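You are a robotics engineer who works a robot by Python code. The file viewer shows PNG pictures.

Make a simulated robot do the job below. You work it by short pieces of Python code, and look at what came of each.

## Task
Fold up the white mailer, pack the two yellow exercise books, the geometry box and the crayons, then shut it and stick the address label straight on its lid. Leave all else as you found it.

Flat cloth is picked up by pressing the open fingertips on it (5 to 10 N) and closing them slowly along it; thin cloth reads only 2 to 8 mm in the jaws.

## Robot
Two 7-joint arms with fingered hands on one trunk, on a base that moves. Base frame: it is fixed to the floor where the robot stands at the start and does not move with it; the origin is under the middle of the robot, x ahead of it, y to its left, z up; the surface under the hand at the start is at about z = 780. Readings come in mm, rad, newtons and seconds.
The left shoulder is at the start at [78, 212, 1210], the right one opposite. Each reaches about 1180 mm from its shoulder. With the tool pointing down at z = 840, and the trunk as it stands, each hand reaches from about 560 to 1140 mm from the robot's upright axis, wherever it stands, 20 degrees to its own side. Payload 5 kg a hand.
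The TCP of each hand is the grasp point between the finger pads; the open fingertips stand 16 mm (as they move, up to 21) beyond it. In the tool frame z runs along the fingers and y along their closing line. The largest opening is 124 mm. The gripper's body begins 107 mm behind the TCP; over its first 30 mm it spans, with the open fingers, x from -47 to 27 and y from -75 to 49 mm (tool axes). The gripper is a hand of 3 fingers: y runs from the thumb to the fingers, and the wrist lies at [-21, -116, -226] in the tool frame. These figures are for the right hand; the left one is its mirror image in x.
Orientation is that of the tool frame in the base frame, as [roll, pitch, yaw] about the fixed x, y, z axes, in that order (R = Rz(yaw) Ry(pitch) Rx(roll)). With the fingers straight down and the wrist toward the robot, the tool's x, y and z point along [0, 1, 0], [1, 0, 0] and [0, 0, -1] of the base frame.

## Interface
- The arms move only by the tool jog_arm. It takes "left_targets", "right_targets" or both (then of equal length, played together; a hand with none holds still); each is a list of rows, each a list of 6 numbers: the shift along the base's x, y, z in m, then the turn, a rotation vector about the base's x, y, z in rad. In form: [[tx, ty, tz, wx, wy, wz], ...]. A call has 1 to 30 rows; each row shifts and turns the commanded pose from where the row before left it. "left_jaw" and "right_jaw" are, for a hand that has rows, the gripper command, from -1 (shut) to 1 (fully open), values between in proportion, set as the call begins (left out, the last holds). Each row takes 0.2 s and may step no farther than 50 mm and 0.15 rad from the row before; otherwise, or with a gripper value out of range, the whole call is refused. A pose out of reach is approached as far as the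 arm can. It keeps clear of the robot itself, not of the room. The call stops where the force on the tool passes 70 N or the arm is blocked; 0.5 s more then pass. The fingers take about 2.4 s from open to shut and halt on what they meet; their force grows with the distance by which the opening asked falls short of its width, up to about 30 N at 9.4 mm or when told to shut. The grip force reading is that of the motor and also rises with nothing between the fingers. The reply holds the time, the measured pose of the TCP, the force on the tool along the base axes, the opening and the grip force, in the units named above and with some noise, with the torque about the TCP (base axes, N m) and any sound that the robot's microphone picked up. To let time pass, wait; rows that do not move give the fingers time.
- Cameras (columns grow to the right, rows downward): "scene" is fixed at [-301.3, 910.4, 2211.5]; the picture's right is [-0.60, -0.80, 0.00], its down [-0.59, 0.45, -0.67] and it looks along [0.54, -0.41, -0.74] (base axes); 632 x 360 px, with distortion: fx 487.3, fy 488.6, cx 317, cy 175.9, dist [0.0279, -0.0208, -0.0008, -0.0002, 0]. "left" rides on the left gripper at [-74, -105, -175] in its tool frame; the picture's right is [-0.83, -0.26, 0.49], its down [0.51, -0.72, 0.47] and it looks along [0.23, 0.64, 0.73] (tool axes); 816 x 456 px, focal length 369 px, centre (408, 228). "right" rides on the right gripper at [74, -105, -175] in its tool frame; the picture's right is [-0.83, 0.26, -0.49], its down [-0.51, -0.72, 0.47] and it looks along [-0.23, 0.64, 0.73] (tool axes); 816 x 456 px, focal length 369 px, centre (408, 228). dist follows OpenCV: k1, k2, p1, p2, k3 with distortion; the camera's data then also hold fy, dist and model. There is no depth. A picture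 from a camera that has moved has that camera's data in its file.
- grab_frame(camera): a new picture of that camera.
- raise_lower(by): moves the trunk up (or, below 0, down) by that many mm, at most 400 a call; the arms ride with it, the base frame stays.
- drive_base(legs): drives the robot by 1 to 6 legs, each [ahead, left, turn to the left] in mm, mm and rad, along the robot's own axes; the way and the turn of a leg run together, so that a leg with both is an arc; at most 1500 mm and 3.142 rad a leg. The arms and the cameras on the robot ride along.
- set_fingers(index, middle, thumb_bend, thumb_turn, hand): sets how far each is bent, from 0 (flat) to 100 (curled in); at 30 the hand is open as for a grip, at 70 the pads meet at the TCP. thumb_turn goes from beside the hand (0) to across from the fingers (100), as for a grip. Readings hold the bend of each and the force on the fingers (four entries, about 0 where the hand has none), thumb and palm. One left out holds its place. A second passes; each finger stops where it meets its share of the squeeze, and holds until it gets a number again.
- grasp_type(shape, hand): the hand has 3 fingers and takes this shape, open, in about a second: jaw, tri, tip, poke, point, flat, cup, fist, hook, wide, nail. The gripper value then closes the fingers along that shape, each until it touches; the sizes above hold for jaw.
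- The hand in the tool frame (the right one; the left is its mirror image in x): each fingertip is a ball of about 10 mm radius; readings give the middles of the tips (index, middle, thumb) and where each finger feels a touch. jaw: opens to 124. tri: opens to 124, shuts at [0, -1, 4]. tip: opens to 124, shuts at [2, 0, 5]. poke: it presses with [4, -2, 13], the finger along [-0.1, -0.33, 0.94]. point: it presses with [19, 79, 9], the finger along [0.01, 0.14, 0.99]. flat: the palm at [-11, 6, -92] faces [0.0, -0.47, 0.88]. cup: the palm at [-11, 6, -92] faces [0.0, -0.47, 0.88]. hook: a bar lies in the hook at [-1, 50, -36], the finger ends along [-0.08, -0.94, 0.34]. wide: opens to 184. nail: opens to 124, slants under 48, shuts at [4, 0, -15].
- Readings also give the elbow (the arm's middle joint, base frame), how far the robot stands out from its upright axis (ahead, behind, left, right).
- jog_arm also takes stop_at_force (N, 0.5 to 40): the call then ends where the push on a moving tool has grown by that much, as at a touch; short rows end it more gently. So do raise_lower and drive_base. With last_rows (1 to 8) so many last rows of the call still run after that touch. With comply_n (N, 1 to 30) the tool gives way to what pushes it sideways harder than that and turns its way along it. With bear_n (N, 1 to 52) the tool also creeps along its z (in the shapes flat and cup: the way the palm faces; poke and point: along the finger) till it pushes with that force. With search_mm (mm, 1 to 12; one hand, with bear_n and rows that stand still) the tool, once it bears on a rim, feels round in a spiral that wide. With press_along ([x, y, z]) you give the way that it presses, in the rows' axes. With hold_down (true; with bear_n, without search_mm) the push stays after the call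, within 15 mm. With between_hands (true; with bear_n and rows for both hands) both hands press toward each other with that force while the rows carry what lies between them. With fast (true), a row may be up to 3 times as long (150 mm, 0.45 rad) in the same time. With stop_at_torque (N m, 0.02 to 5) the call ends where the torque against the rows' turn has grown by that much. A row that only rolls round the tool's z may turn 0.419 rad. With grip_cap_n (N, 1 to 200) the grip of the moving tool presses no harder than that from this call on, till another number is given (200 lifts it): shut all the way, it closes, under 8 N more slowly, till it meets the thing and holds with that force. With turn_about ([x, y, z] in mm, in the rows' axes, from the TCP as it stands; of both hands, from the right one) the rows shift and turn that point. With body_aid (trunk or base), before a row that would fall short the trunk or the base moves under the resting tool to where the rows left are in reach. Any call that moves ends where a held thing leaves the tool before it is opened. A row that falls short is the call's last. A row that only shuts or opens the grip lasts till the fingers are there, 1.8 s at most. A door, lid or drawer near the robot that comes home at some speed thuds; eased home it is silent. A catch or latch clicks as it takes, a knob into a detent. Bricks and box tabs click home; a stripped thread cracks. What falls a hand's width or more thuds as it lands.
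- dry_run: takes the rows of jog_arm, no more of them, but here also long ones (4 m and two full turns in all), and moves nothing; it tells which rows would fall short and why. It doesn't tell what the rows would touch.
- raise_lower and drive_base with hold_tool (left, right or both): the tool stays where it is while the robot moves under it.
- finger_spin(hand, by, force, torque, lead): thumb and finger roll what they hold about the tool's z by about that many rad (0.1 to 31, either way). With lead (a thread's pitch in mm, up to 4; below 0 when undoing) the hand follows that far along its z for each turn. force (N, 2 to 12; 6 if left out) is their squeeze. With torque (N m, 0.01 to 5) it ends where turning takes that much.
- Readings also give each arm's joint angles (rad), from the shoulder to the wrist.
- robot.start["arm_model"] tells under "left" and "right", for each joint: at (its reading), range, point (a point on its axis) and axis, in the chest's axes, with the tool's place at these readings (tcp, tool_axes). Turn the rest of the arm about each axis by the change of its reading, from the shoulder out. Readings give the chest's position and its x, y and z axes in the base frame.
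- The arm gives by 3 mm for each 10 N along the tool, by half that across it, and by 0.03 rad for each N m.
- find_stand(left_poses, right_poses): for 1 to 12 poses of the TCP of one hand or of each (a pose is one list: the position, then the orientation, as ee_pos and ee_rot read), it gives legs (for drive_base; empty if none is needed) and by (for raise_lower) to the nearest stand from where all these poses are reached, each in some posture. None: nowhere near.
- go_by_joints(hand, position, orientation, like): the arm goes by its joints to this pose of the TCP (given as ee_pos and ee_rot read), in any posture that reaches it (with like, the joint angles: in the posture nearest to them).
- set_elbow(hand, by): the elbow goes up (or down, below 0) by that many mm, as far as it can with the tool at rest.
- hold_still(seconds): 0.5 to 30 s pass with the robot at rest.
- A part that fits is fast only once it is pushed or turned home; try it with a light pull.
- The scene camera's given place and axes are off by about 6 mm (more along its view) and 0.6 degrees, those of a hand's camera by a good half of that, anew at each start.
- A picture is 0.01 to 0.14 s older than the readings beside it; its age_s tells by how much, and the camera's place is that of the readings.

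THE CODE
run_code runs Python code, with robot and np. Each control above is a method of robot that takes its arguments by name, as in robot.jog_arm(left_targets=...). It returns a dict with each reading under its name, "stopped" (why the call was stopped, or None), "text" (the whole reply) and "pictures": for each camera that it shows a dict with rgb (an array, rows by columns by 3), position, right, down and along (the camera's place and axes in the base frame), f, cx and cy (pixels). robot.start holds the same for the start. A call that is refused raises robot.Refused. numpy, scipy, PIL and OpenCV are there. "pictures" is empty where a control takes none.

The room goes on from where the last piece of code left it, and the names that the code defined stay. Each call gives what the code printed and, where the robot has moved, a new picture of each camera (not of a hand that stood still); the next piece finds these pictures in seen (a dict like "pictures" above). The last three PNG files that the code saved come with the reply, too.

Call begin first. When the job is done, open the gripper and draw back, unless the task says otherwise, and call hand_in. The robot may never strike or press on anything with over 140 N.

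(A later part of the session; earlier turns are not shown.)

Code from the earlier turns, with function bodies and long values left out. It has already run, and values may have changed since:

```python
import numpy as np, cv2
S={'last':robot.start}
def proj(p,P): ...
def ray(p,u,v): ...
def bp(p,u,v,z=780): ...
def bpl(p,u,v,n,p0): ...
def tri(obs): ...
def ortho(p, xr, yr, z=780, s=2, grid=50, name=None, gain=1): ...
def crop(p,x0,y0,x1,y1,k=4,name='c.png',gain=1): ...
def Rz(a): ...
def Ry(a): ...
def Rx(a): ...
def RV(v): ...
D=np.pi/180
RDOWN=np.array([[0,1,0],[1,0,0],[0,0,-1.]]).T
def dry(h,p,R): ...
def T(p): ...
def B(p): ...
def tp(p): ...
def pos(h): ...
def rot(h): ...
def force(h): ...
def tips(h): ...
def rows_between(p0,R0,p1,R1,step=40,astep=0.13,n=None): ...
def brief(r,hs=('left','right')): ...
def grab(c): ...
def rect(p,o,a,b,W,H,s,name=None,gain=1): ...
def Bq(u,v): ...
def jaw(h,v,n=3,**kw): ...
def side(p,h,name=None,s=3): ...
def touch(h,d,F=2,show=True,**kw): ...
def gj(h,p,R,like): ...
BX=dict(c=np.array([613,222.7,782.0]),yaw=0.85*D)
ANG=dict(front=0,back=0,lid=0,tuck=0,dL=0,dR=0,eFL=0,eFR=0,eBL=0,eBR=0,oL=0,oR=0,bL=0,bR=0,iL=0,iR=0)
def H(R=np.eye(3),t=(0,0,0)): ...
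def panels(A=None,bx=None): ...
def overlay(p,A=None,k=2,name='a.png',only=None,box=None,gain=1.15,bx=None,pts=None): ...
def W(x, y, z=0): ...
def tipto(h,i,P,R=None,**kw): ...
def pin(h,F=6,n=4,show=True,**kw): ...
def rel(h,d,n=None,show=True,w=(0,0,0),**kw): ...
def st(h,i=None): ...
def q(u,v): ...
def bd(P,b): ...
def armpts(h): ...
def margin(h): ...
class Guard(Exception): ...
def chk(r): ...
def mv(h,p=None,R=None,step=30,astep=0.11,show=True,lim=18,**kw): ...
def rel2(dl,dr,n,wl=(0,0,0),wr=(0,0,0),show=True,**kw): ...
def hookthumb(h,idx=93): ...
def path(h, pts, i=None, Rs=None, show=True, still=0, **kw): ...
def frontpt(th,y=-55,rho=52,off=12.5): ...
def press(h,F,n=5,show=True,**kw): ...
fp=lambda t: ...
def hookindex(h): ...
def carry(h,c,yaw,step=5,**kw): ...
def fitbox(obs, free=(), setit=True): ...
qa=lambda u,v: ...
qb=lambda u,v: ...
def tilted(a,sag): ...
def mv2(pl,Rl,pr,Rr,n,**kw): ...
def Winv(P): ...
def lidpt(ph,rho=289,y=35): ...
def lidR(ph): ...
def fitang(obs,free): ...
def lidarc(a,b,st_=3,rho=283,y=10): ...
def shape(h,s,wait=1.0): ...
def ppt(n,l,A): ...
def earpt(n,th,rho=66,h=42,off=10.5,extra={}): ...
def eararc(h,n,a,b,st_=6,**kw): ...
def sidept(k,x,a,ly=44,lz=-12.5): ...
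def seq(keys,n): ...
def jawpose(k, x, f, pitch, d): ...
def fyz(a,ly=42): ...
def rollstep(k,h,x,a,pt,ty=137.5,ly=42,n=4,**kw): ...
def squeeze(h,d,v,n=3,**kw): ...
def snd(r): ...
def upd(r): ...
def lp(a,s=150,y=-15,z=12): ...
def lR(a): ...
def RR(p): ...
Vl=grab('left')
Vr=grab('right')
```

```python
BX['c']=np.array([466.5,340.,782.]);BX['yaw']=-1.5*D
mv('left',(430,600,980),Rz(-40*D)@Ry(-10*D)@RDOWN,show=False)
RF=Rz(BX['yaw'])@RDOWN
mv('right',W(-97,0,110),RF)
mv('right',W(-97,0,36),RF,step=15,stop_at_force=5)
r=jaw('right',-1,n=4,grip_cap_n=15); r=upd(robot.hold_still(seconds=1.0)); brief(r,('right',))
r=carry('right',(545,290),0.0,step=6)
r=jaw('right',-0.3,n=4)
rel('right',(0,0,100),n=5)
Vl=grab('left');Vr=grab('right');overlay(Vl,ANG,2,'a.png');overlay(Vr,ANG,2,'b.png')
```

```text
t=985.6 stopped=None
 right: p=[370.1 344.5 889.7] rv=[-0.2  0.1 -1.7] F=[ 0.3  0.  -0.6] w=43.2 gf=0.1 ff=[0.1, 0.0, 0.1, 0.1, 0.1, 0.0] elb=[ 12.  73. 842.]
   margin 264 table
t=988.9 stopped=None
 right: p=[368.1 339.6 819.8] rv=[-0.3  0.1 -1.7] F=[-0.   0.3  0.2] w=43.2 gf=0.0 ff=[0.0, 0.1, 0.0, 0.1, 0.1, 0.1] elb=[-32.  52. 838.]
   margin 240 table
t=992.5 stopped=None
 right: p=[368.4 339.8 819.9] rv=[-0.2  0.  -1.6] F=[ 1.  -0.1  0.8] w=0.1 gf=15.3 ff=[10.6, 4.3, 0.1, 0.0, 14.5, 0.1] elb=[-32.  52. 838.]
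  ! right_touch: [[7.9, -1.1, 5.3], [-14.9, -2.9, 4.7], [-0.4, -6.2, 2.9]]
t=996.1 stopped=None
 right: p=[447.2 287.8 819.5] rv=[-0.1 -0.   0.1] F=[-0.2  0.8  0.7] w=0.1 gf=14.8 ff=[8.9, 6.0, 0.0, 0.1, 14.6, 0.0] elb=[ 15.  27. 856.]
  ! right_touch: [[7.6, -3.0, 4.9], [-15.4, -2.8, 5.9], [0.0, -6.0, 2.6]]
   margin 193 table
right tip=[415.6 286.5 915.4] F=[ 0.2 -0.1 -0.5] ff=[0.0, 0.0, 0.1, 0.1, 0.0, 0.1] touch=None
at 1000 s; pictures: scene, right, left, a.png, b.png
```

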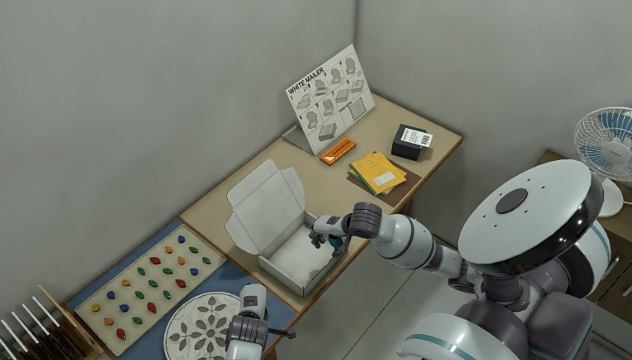

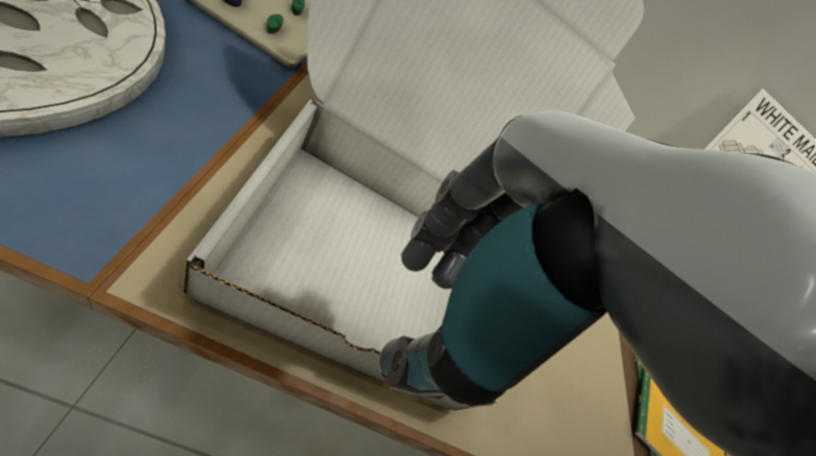

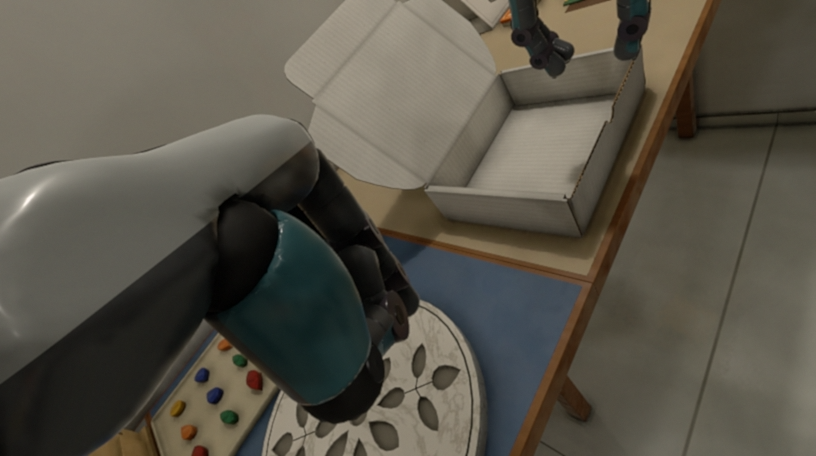

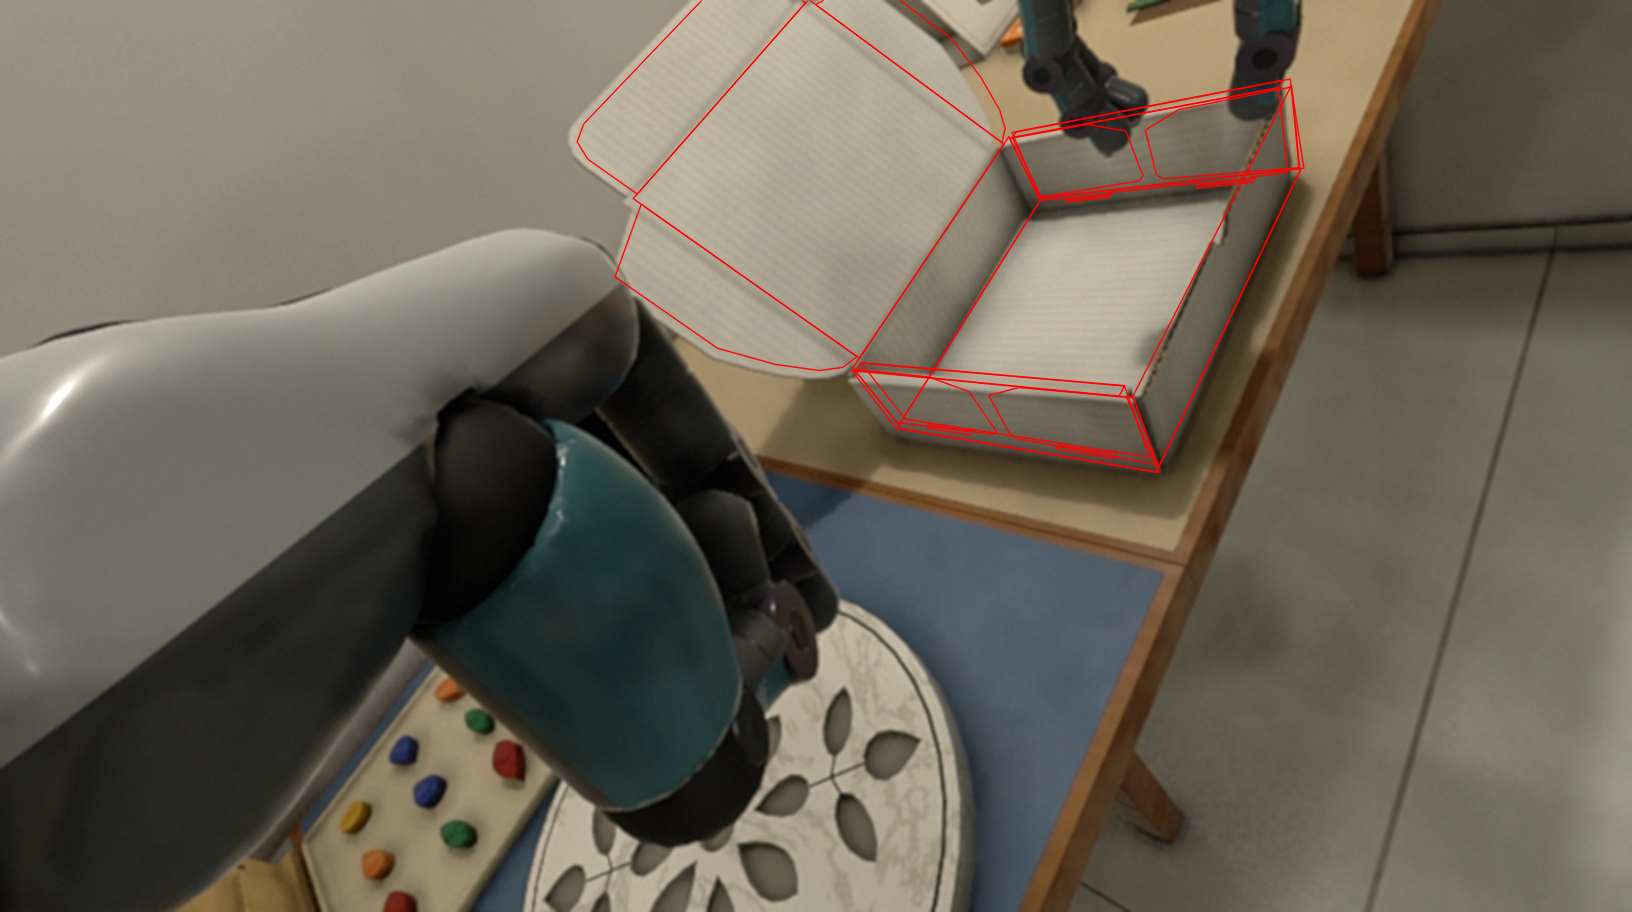

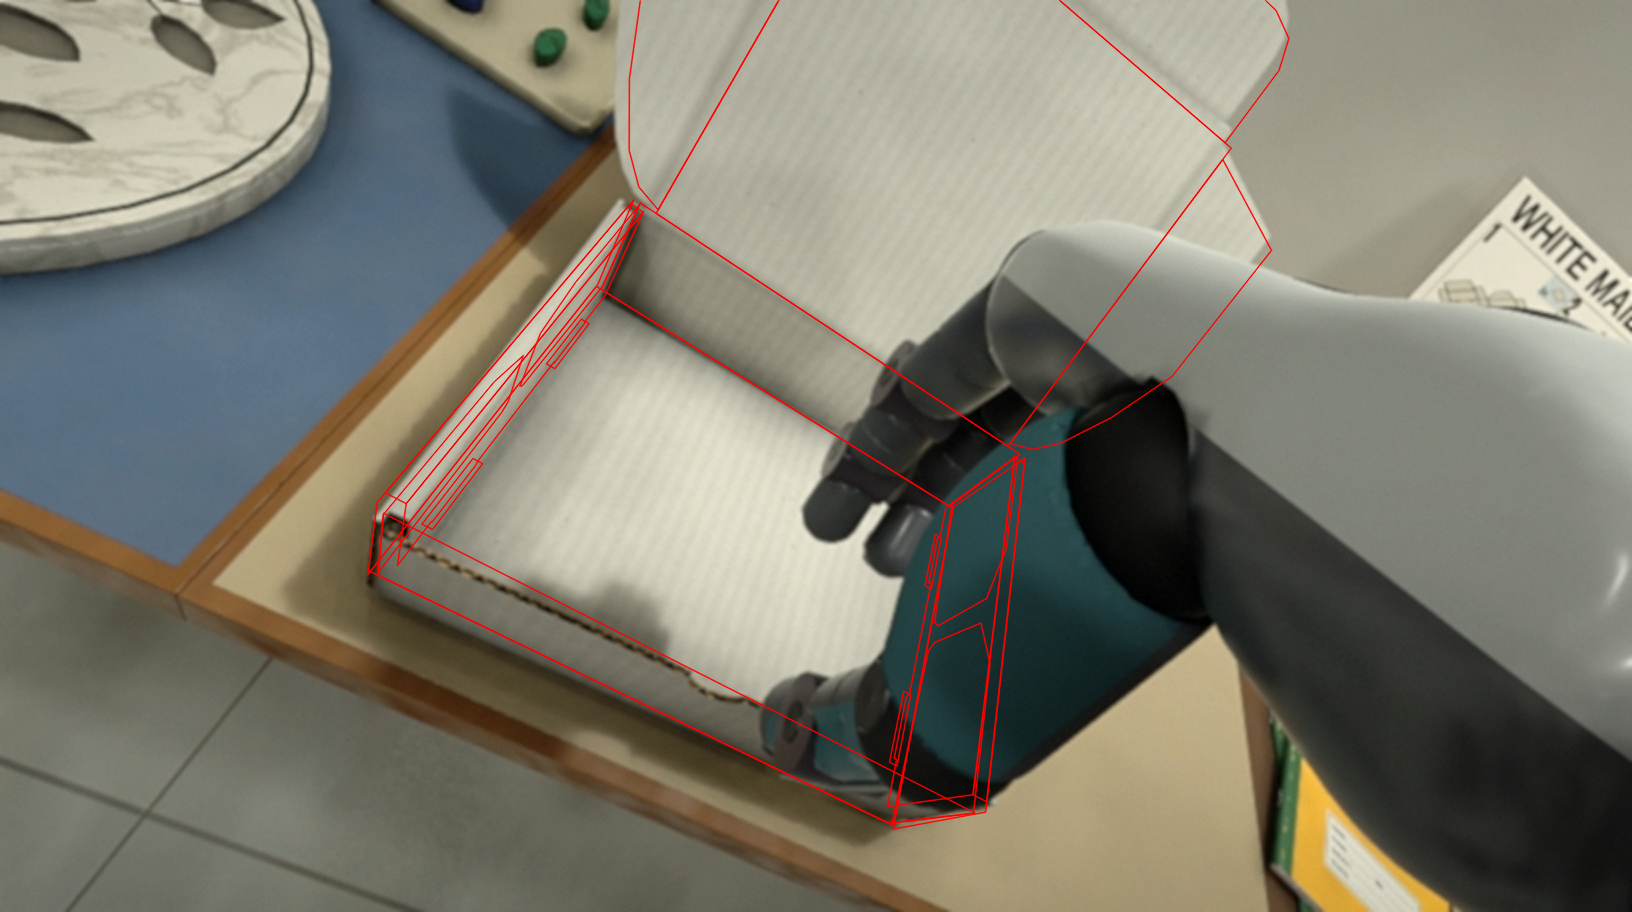

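```python
fitbox([(Vl,1162,472,2,'floor',(-97,125.8,-1.5)),(Vl,1140,401,2,'front',(-62,121.3)),(Vl,1027,212,2,'floor',(94,-115.8,1.5)),(Vl,851,378,2,'oL',(97,64.5)),(Vl,1291,172,2,'floor',(-97,-124.3,0)),(Vr,608,298,2,'floor',(94,115.8,1.5)),(Vr,372,585,2,'floor',(-97,125.8,0)),(Vr,622,202,2,'oL',(97,64.5))])
ANG['lid']=-33
mv('right',(480,150,960),Rz(0)@RDOWN)
shape('right','wide')
for v in (1,0.9,0.8,0.7,0.6):
    r=jaw('right',v,grip_cap_n=200); r=upd(robot.hold_still(seconds=0.5)); print(v,r['right_fingertips'],r['right_grip_width'],r['right_bend'])
mv('left',(440,480,960),Rz(-70*D)@Ry(-40*D)@RDOWN,show=False)
Vl=grab('left');overlay(Vl,ANG,2,'a.png',pts=list(tips('right')))
```

```text
fit [547.3 290.4   2.1] res 5.0
t=1001.3 stopped=None
 right: p=[477.9 151.9 958. ] rv=[ 0.2 -0.1  0. ] F=[-0.3 -0.1  0. ] w=42.1 gf=0.0 ff=[0.1, 0.1, 0.0, 0.0, 0.0, 0.1] elb=[ 73. -38. 897.]
   margin 247 table
wide [[10.0, 100.6, -19.1], [-16.3, 102.3, -18.8], [0.0, -103.3, -19.6]] [14.0, 16.0, 0.0, 100.0] 183.7
1 [[10.0, 100.6, -19.1], [-16.3, 102.3, -18.8], [0.0, -103.3, -19.6]] 183.7 [14.0, 16.0, 0.0, 100.0]
0.9 [[9.1, 96.1, -14.3], [-16.0, 96.8, -13.8], [0.1, -97.6, -15.3]] 176.5 [18.0, 18.0, 0.0, 100.0]
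0.8 [[8.2, 91.5, -10.2], [-15.6, 93.1, -8.8], [0.2, -93.5, -9.6]] 166.2 [21.0, 21.0, 0.0, 100.0]
0.7 [[7.7, 87.2, -6.0], [-16.5, 87.6, -6.3], [0.8, -87.8, -8.3]] 155.8 [23.0, 23.0, 0.0, 100.0]
0.6 [[7.7, 82.8, -3.6], [-15.0, 83.1, -2.1], [0.6, -83.7, -4.5]] 146.6 [26.0, 25.0, 1.0, 99.0]
at 1015 s; pictures: scene, right, left, a.png
```

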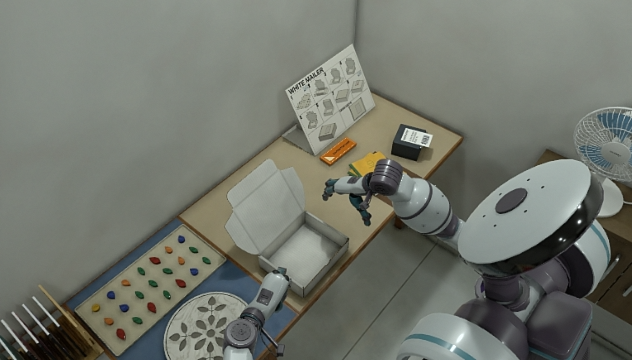

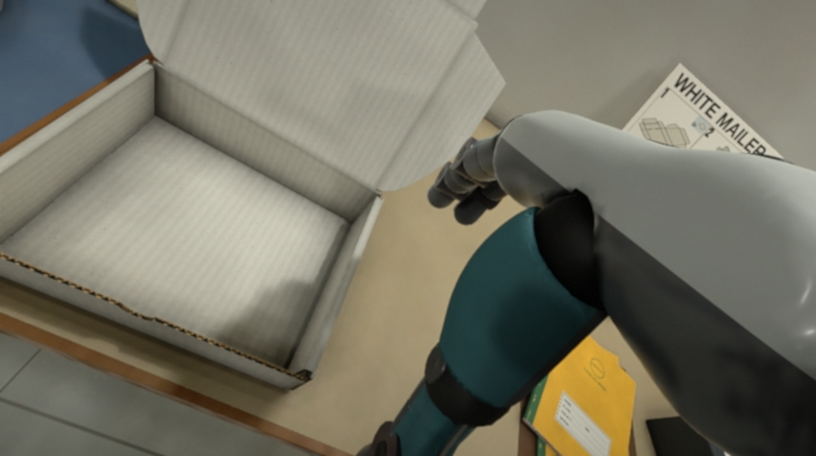

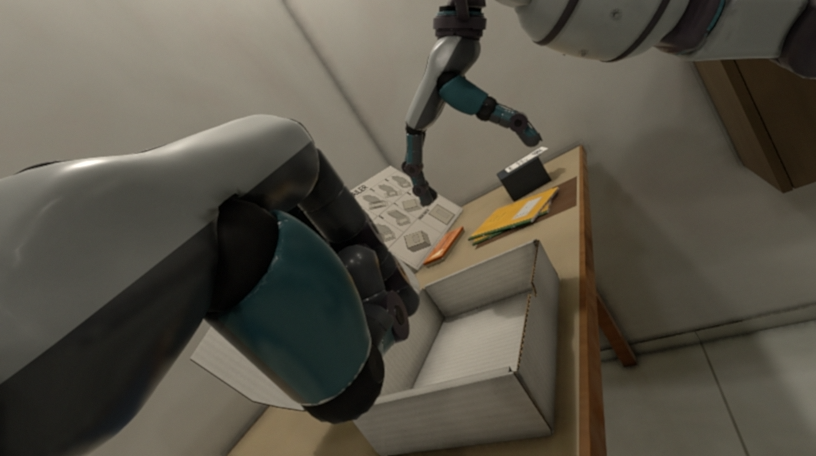

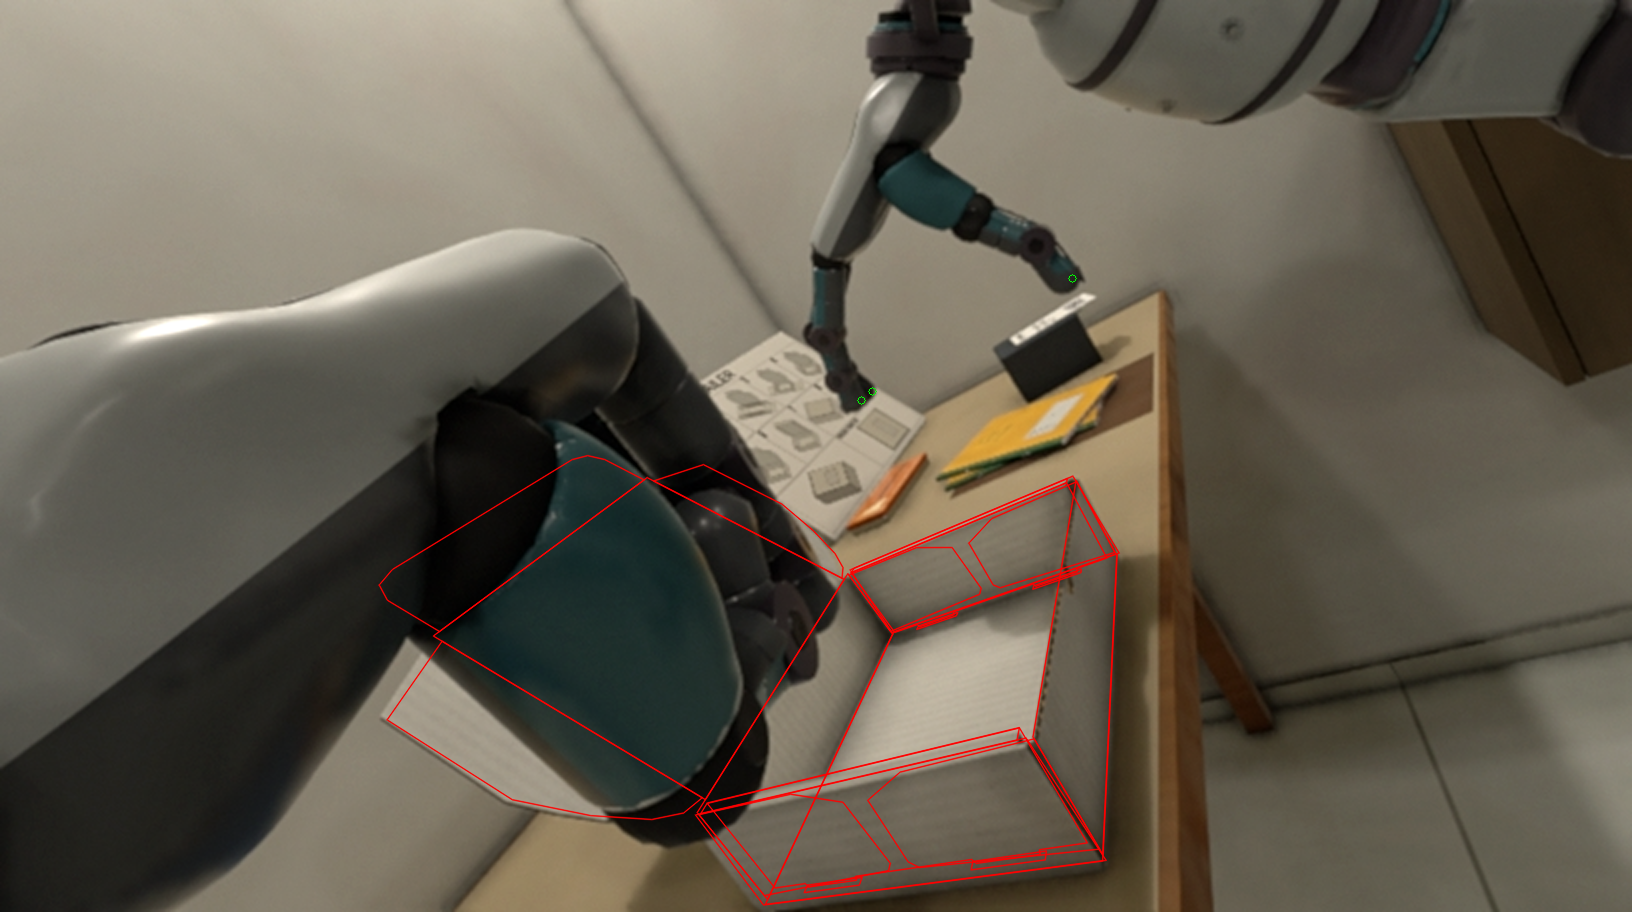

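```python
mv('left',(430,560,990),Rz(-40*D)@Ry(-10*D)@RDOWN,show=False)
r=jaw('right',0.88,n=2)
RK=Rz(71.4*D)@RDOWN
dry('right',(584,-188,900),RK)
mv('right',(560,-200,950),Rz(20*D)@RDOWN)
V1=grab('right')
mv('right',(640,-230,930),Rz(60*D)@RDOWN)
V2=grab('right')
BK=[(693,-146,793),(521,-88,793),(475,-231,793),(647,-289,793)]
overlay(V1,ANG,2,'a.png',pts=BK);overlay(V2,ANG,2,'b.png',pts=BK)
```

```text
every row is in reach
right fingertips at the last pose, as now bent (base frame): [[614.0, 42.0, 915.0], [638.0, 40.0, 915.0], [602.0, -151.0, 917.0]]
t=1022.2 stopped=None
 right: p=[ 560.3 -200.9  951.9] rv=[ 0.6 -0.  20.2] F=[-0.8  0.1 -0.4] w=172.3 gf=0.1 ff=[0.0, 0.1, 0.0, 0.1, 0.0, 0.0] elb=[  61. -184.  998.]
   margin 129 cabinet
t=1025.0 stopped=None
 right: p=[ 640.8 -228.4  930.7] rv=[-0.3 -0.  59.9] F=[-0.8 -0.6 -0.4] w=172.3 gf=0.0 ff=[0.1, 0.0, 0.0, 0.0, 0.0, 0.1] elb=[ 197. -170. 1081.]
   margin 185 disp
at 1025 s; pictures: scene, right, left, a.png, b.png
```

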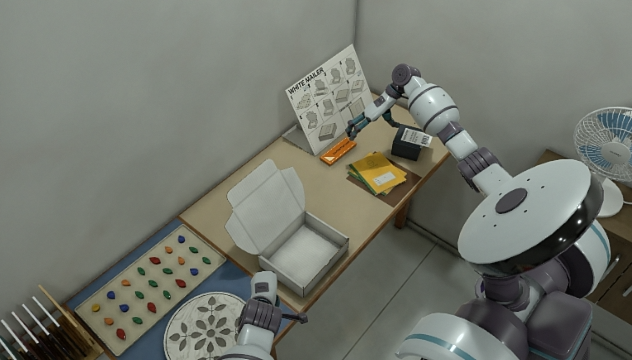

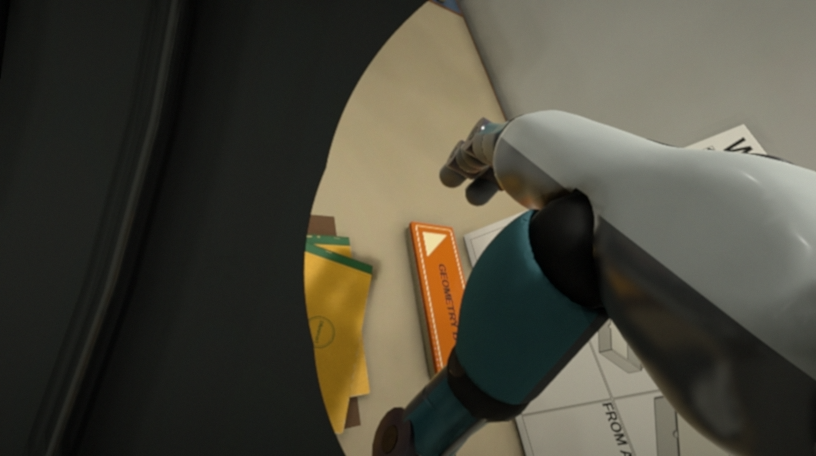

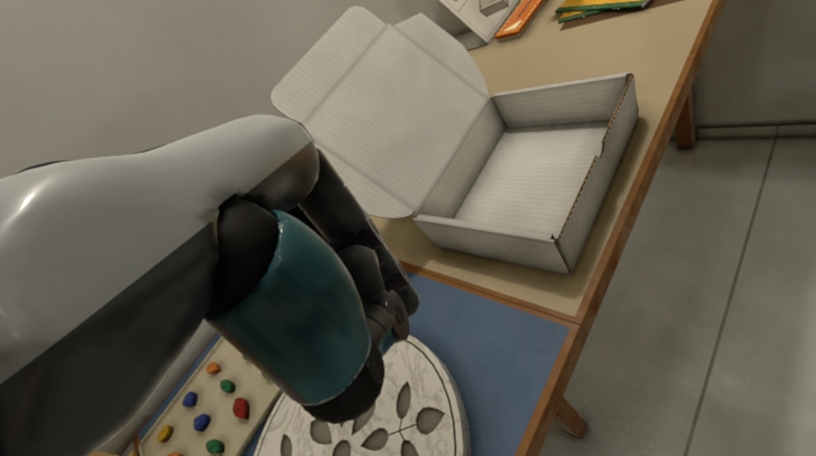

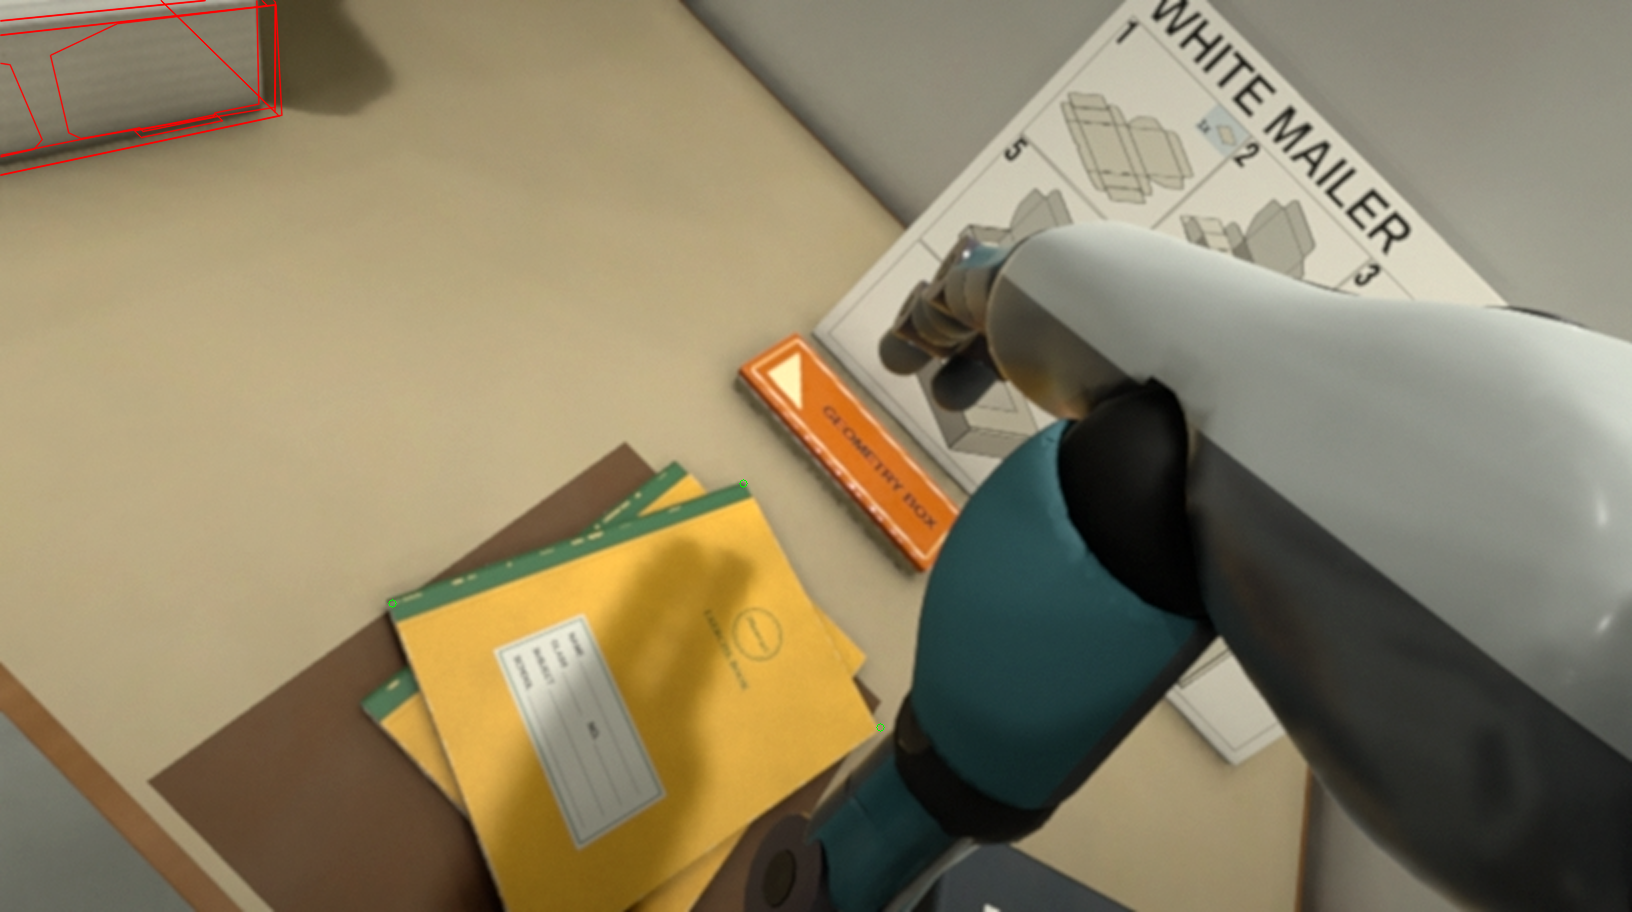

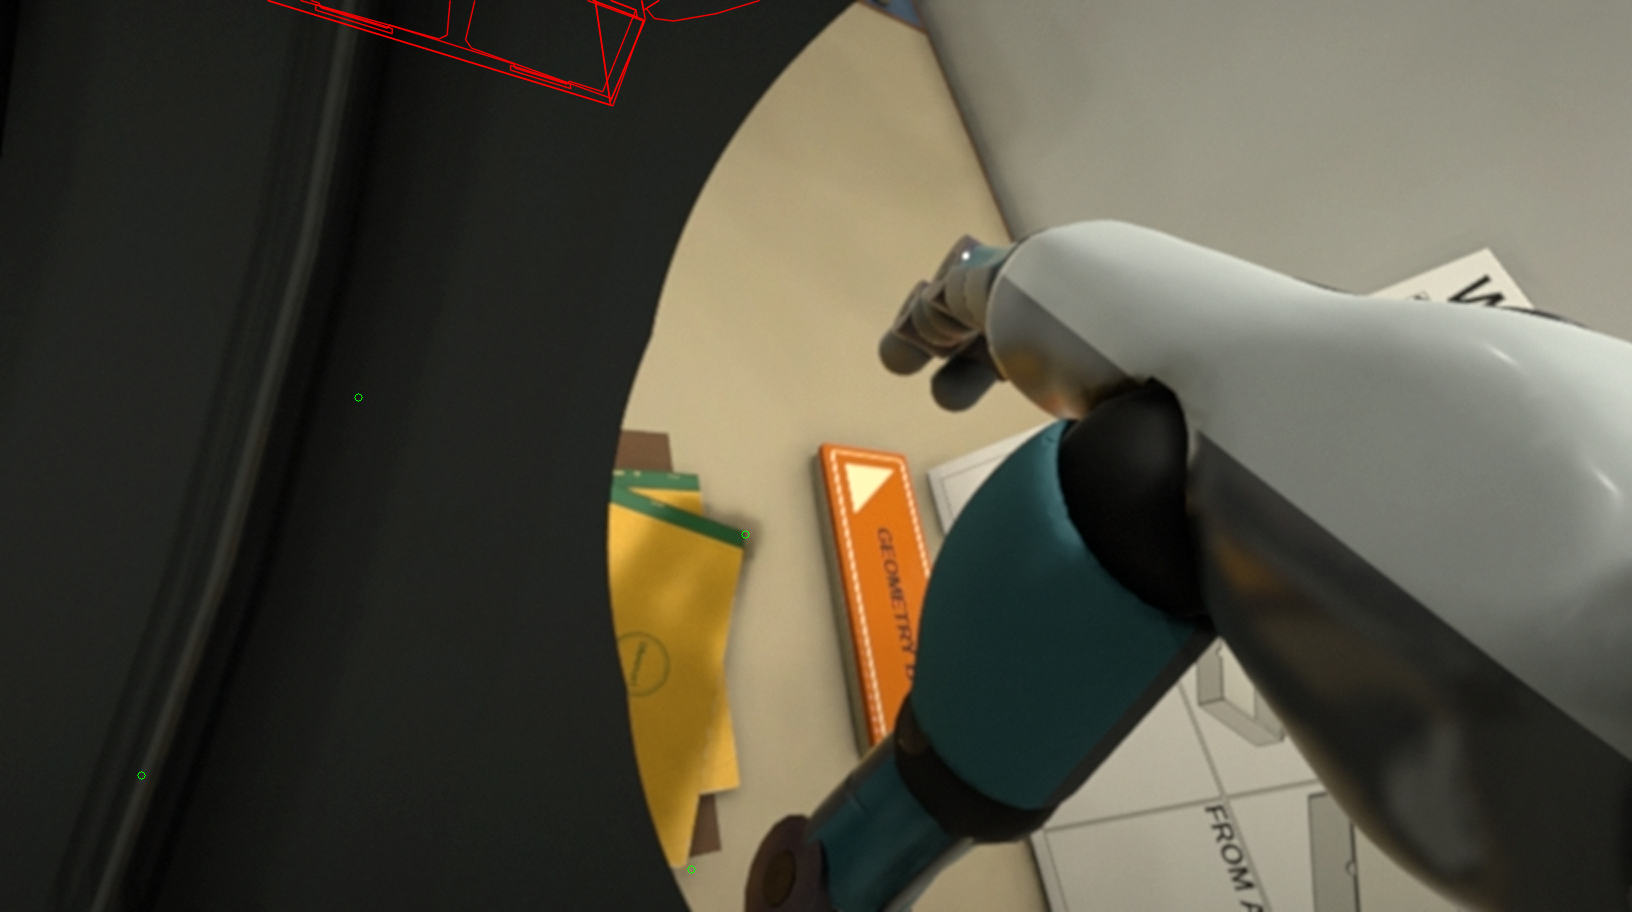

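```python
for (u,v) in [(388,601),(744,482),(881,727)]: print(bp(V1,(u+.5)/2-.5,(v+.5)/2-.5,793).round(1))
for (u,v) in [(362,705),(675,461),(866,657)]: print(bp(V1,(u+.5)/2-.5,(v+.5)/2-.5,787).round(1))
for (u,v) in [(740,369),(798,334),(921,568)]: print('tin',bp(V1,(u+.5)/2-.5,(v+.5)/2-.5,797).round(1))
mv('right',(583,-188,830),RK)
r=mv('right',(583,-188,790),RK,step=10,stop_at_force=3)
r=rel('right',(0,0,-16),n=8,stop_at_force=2.5); brief(r,('right',)); print(tips('right').round(1))
```

```text
[520.3 -86.4 793. ]
[ 694.3 -145.9  793. ]
[ 647.6 -289.7  793. ]
[ 490.4 -112.8  787. ]
[ 674.3 -111.4  787. ]
[ 675.7 -263.4  787. ]
tin [749.5 -92.2 797. ]
tin [810.7 -95.3 797. ]
tin [ 743.2 -256.6  797. ]
t=1026.4 stopped=None
 right: p=[ 584.5 -188.3  830.6] rv=[-0.4  0.1 71.1] F=[-1.1  0.8 -0.1] w=172.3 gf=0.0 ff=[0.0, 0.0, 0.0, 0.1, 0.0, 0.0] elb=[ 144. -166. 1024.]
   margin 106 disp
t=1028.4 stopped=None
 right: p=[ 581.1 -188.6  790.8] rv=[ 0.2 -0.2 71.6] F=[-1.1  0.3  0. ] w=172.3 gf=0.0 ff=[0.0, 0.0, 0.0, 0.0, 0.0, 0.1] elb=[ 149. -158. 1018.]
   margin 77 disp
right tip=[ 551.  -279.7  791.1] F=[-0.2 -0.6  1.7] ff=[0.0, 1.1, 0.0, 0.0, 0.0, 0.1] touch=[None, [-11.7, 101.3, -1.8], None] stopped in row 8 (right hand): the force on the tool changed by as much as was asked; the commanded pose now lies on the row's line, as far along as the tool got
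t=1030.6 stopped=stopped in row 8 (right hand): the force on the tool changed by as much as was asked; the commanded pose now lies on the row's line, as far along as the tool got
 right: p=[ 581.9 -187.1  777.1] rv=[ 0.2 -0.4 71.5] F=[-0.2 -0.6  1.7] w=172.0 gf=0.0 ff=[0.0, 1.1, 0.0, 0.0, 0.0, 0.1] elb=[ 151. -154. 1015.]
  ! right_touch: [-, [-11.7, 101.3, -1.8], -]
[[ 604.5  -93.9  791.3]
 [ 627.5 -101.3  790. ]
 [ 551.  -279.7  791.1]]
at 1031 s; pictures: scene, right
```

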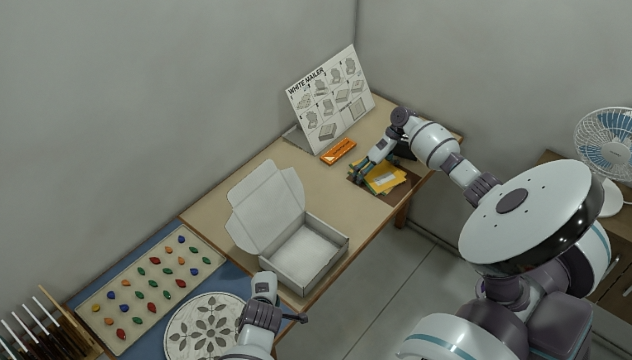

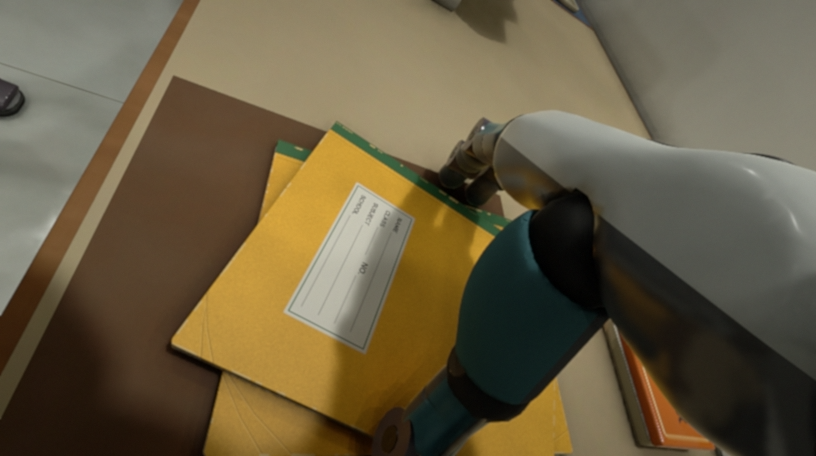

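```python
mv('right',(582.5,-188,790),RK,step=5,show=False)
r=jaw('right',0.68,n=3,grip_cap_n=12); st('right'); print(tips('right').round(1))
r=jaw('right',0.3,n=5); r=upd(robot.hold_still(seconds=1.0)); brief(r,('right',)); print(tips('right').round(1))
r=rel('right',(0,0,16),n=4); r=upd(robot.hold_still(seconds=1.0)); brief(r,('right',)); print(T(r['right_mean force']).round(2))
Vl=grab('left');crop(Vl,480,0,760,100,5,'a.png')
```

```text
right tip=[ 553.6 -271.8  797.7] F=[0.2 0.2 0.1] ff=[0.0, 0.7, 0.1, 0.0, 0.0, 0.1] touch=[None, [-15.4, 86.1, 4.3], None] 
[[ 600.2 -103.7  796.6]
 [ 624.2 -110.4  795.3]
 [ 553.6 -271.8  797.7]]
t=1035.8 stopped=None
 right: p=[ 582.4 -187.2  794.7] rv=[ 0.1 -0.1 71.6] F=[0.9 2.6 7.4] w=141.3 gf=4.7 ff=[6.5, 3.2, 0.1, 0.1, 4.8, 0.1] elb=[ 150. -156. 1018.]
  ! right_touch: [[8.7, 74.0, 2.9], [-18.7, 84.8, 9.1], [0.3, -75.8, 2.4]]
[[ 599.2 -108.8  794.6]
 [ 621.7 -114.3  795. ]
 [ 556.8 -264.4  798.3]]
right tip=[ 559.6 -256.1  803.5] F=[1.  1.2 2.1] ff=[1.9, 0.1, 0.0, 0.0, 0.0, 0.1] touch=[[8.1, 63.7, 11.8], None, None] stopped in row 4 (right hand): the held thing left the tool; the commanded pose is now the measured one
t=1038.5 stopped=None
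 right: p=[ 582.5 -188.3  803.7] rv=[ 0.   0.3 71.6] F=[-0.5  1.9  2.7] w=111.6 gf=1.8 ff=[0.1, 0.0, 0.0, 0.0, 2.6, 0.0] elb=[ 148. -158. 1021.]
  ! right_touch: [-, -, [-0.5, -64.3, 13.1]]
[0.32 1.02 3.33]
at 1039 s; pictures: scene, right, a.png
```

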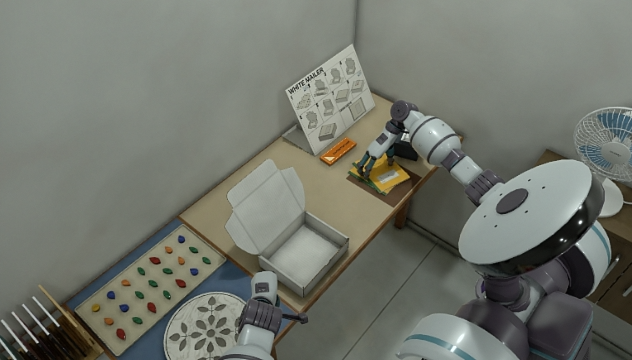

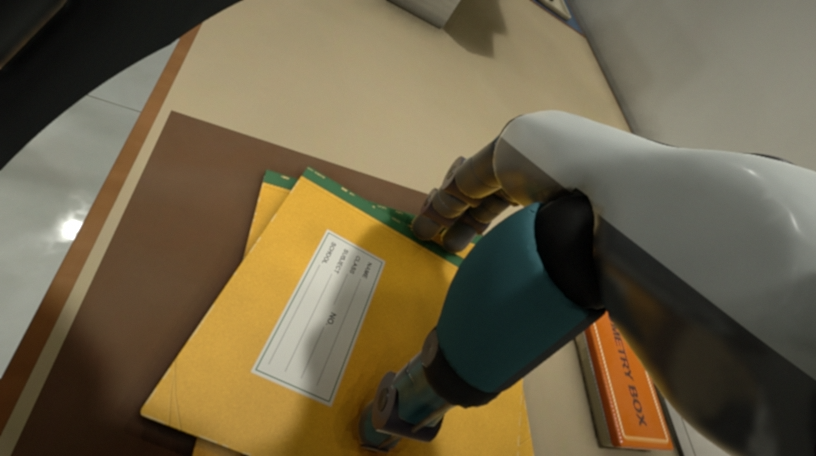

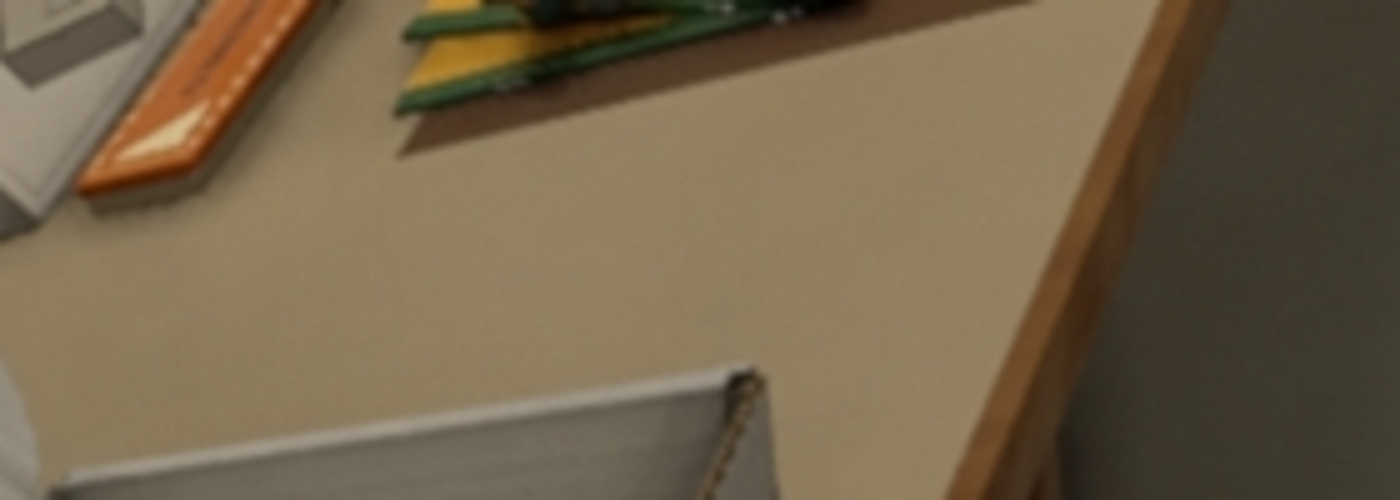

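```python
rel('right',(0,0,25),n=3)
r=jaw('right',0.88,n=3)
V1=grab('right')
def orth(p,xr,yr,z,name='a.png',s=4):
    return ortho(p,xr,yr,z,s,20,name,1.1)
orth(V1,(440,720),(-320,-60),792)
```

```text
right tip=[ 561.5 -255.7  824.8] F=[ 0.1 -1.3  0.3] ff=[0.0, 0.1, 0.0, 0.0, 0.0, 0.0] touch=None 
at 1041 s; pictures: scene, right, a.png
```

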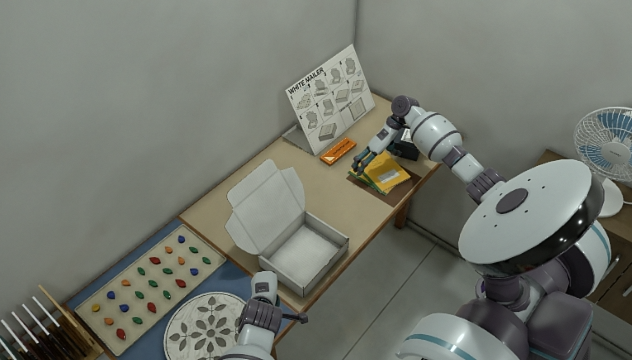

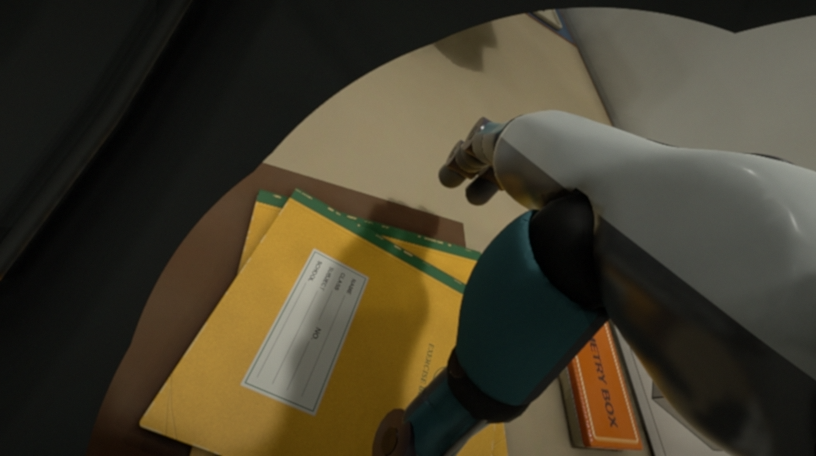

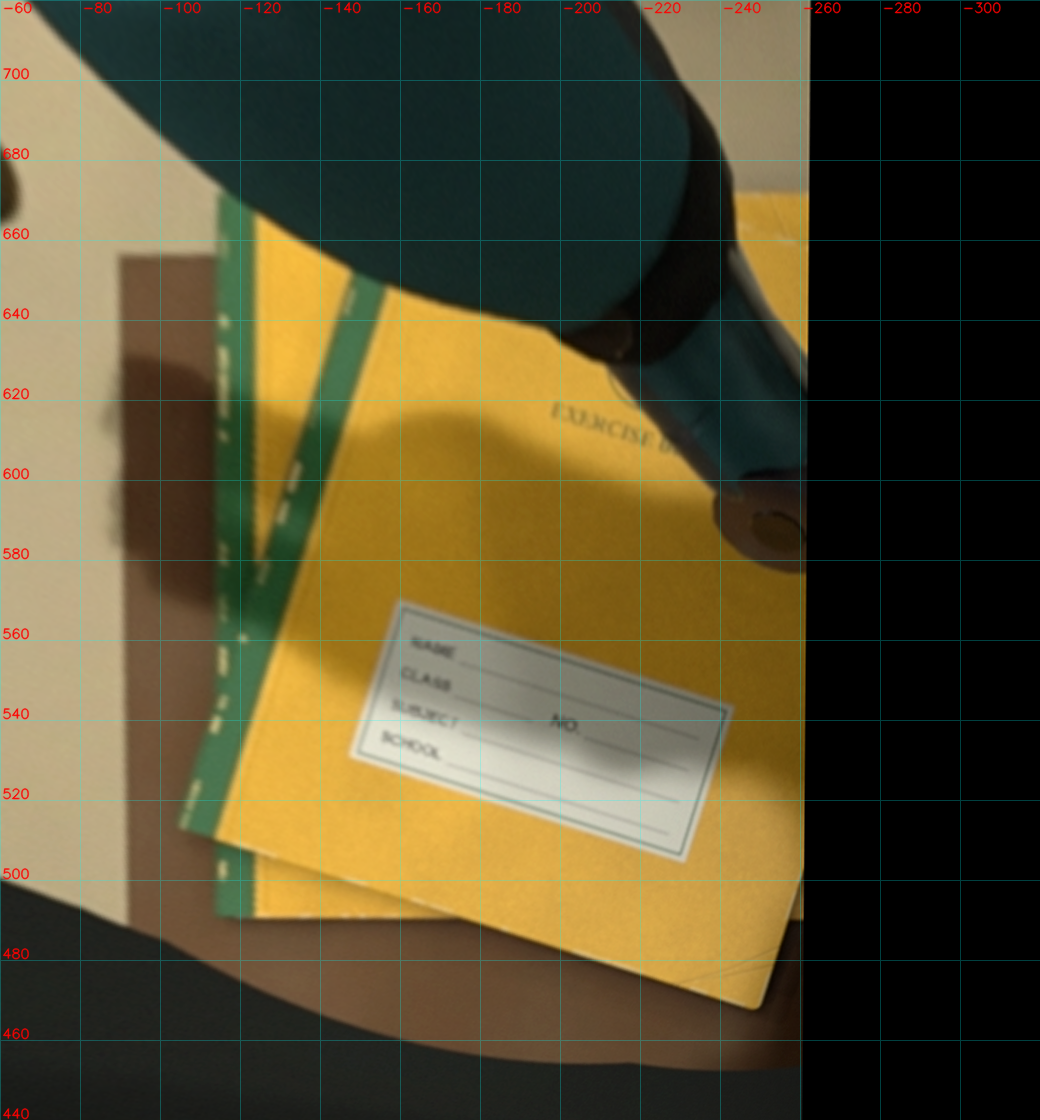

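```python
Vs=grab('scene')
for (u,v) in [(1175,463),(1253,482)]: print('disp',bp(Vs,(u+.5)/3-.5,(v+.5)/3-.5,781).round(1))
TZ=lambda v: np.interp(v,[0.5,0.6,0.7,0.8,0.9,1.0],[0,-3.4,-6.8,-9.8,-14.4,-19.2])
RK=Rz(72.7*D)@Ry(-0.6*D)@RDOWN
nn=np.array([0.297,0.955,0]);cb=np.array([576.9,-204,0.])
r=jaw('right',1.0,n=3)
mv('right',cb+12*nn+[0,0,800],RK,show=False)
r=mv('right',cb+12*nn+[0,0,791.5+TZ(1.0)],RK,step=6,stop_at_force=3); print(tips('right').round(1))
for v,a in ((0.92,9),(0.84,6),(0.76,3),(0.69,2),(0.63,1)):
    z=tips('right')[:,2].mean(); dz=TZ(v)-np.array(S['last']['right_fingertips'])[:,2].mean()+(791-z)
    p=pos('right'); q=cb+a*nn; d=np.array([q[0]-p[0],q[1]-p[1],dz])
    rows=[[float(x) for x in list(B(d)/2000)+[0,0,0]]]*2+[[0.]*6]*2
    r=upd(robot.jog_arm(right_targets=rows,right_jaw=v,grip_cap_n=10)); st('right'); print('  ',v,r['right_grip_width'],tips('right')[:,2].round(1))
V1=grab('right');orth(V1,(440,720),(-320,-60),792)
```

```text
disp [ 592.2 -334.7  781. ]
disp [ 490.4 -372.8  781. ]
t=1045.3 stopped=stopped in row 5 (right hand): the force on the tool changed by as much as was asked; the commanded pose now lies on the row's line, as far along as the tool got
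 right: p=[ 580.2 -192.2  774.8] rv=[ 0.2 -0.6 72.5] F=[ 1.  -0.7  1.8] w=183.9 gf=0.0 ff=[0.0, 0.0, 0.0, 0.0, 1.4, 0.1] elb=[ 151. -156. 1018.]
  ! right_touch: [-, -, [-0.5, -89.8, -17.2]]
   margin 66 disp
[[ 601.9  -94.   794.3]
 [ 626.3 -100.8  793.6]
 [ 549.4 -291.5  793.4]]
right tip=[ 548.6 -290.2  792.6] F=[-0.2 -1.1  1.3] ff=[0.0, 0.0, 0.0, 0.0, 1.7, 0.0] touch=[None, None, [-0.3, -84.7, -14.8]] 
   0.92 176.1 [793.2 793.2 792.6]
right tip=[ 549.6 -289.4  791.6] F=[-0.4 -0.2  3.3] ff=[0.0, 0.7, 0.1, 0.0, 2.6, 0.0] touch=[None, [-17.1, 92.5, -6.1], [-0.4, -80.8, -13.3]] 
   0.84 173.3 [792.6 794.6 791.6]
right tip=[ 552.  -288.9  791.3] F=[0.8 0.4 2.1] ff=[0.2, 1.4, 0.1, 0.0, 0.1, 0.0] touch=[None, [-16.3, 94.1, -1.0], None] 
   0.76 167.1 [794.7 794.9 791.3]
right tip=[ 552.6 -286.1  790.1] F=[-0.3  0.2  3.3] ff=[1.5, 1.2, 0.0, 0.0, 2.5, 0.0] touch=[[7.8, 87.0, -0.6], [-20.6, 95.0, -0.2], [0.3, -86.2, 2.3]] 
   0.69 163.4 [794.4 796.1 790.1]
right tip=[ 551.7 -281.4  790.1] F=[0.6 0.6 3.3] ff=[1.3, 2.2, 0.0, 0.1, 1.7, 0.0] touch=[[8.0, 79.2, 0.0], [-14.3, 93.4, 3.7], [-0.4, -77.2, -1.0]] 
   0.63 157.3 [794.6 796.4 790.1]
at 1052 s; pictures: scene, right, a.png
```

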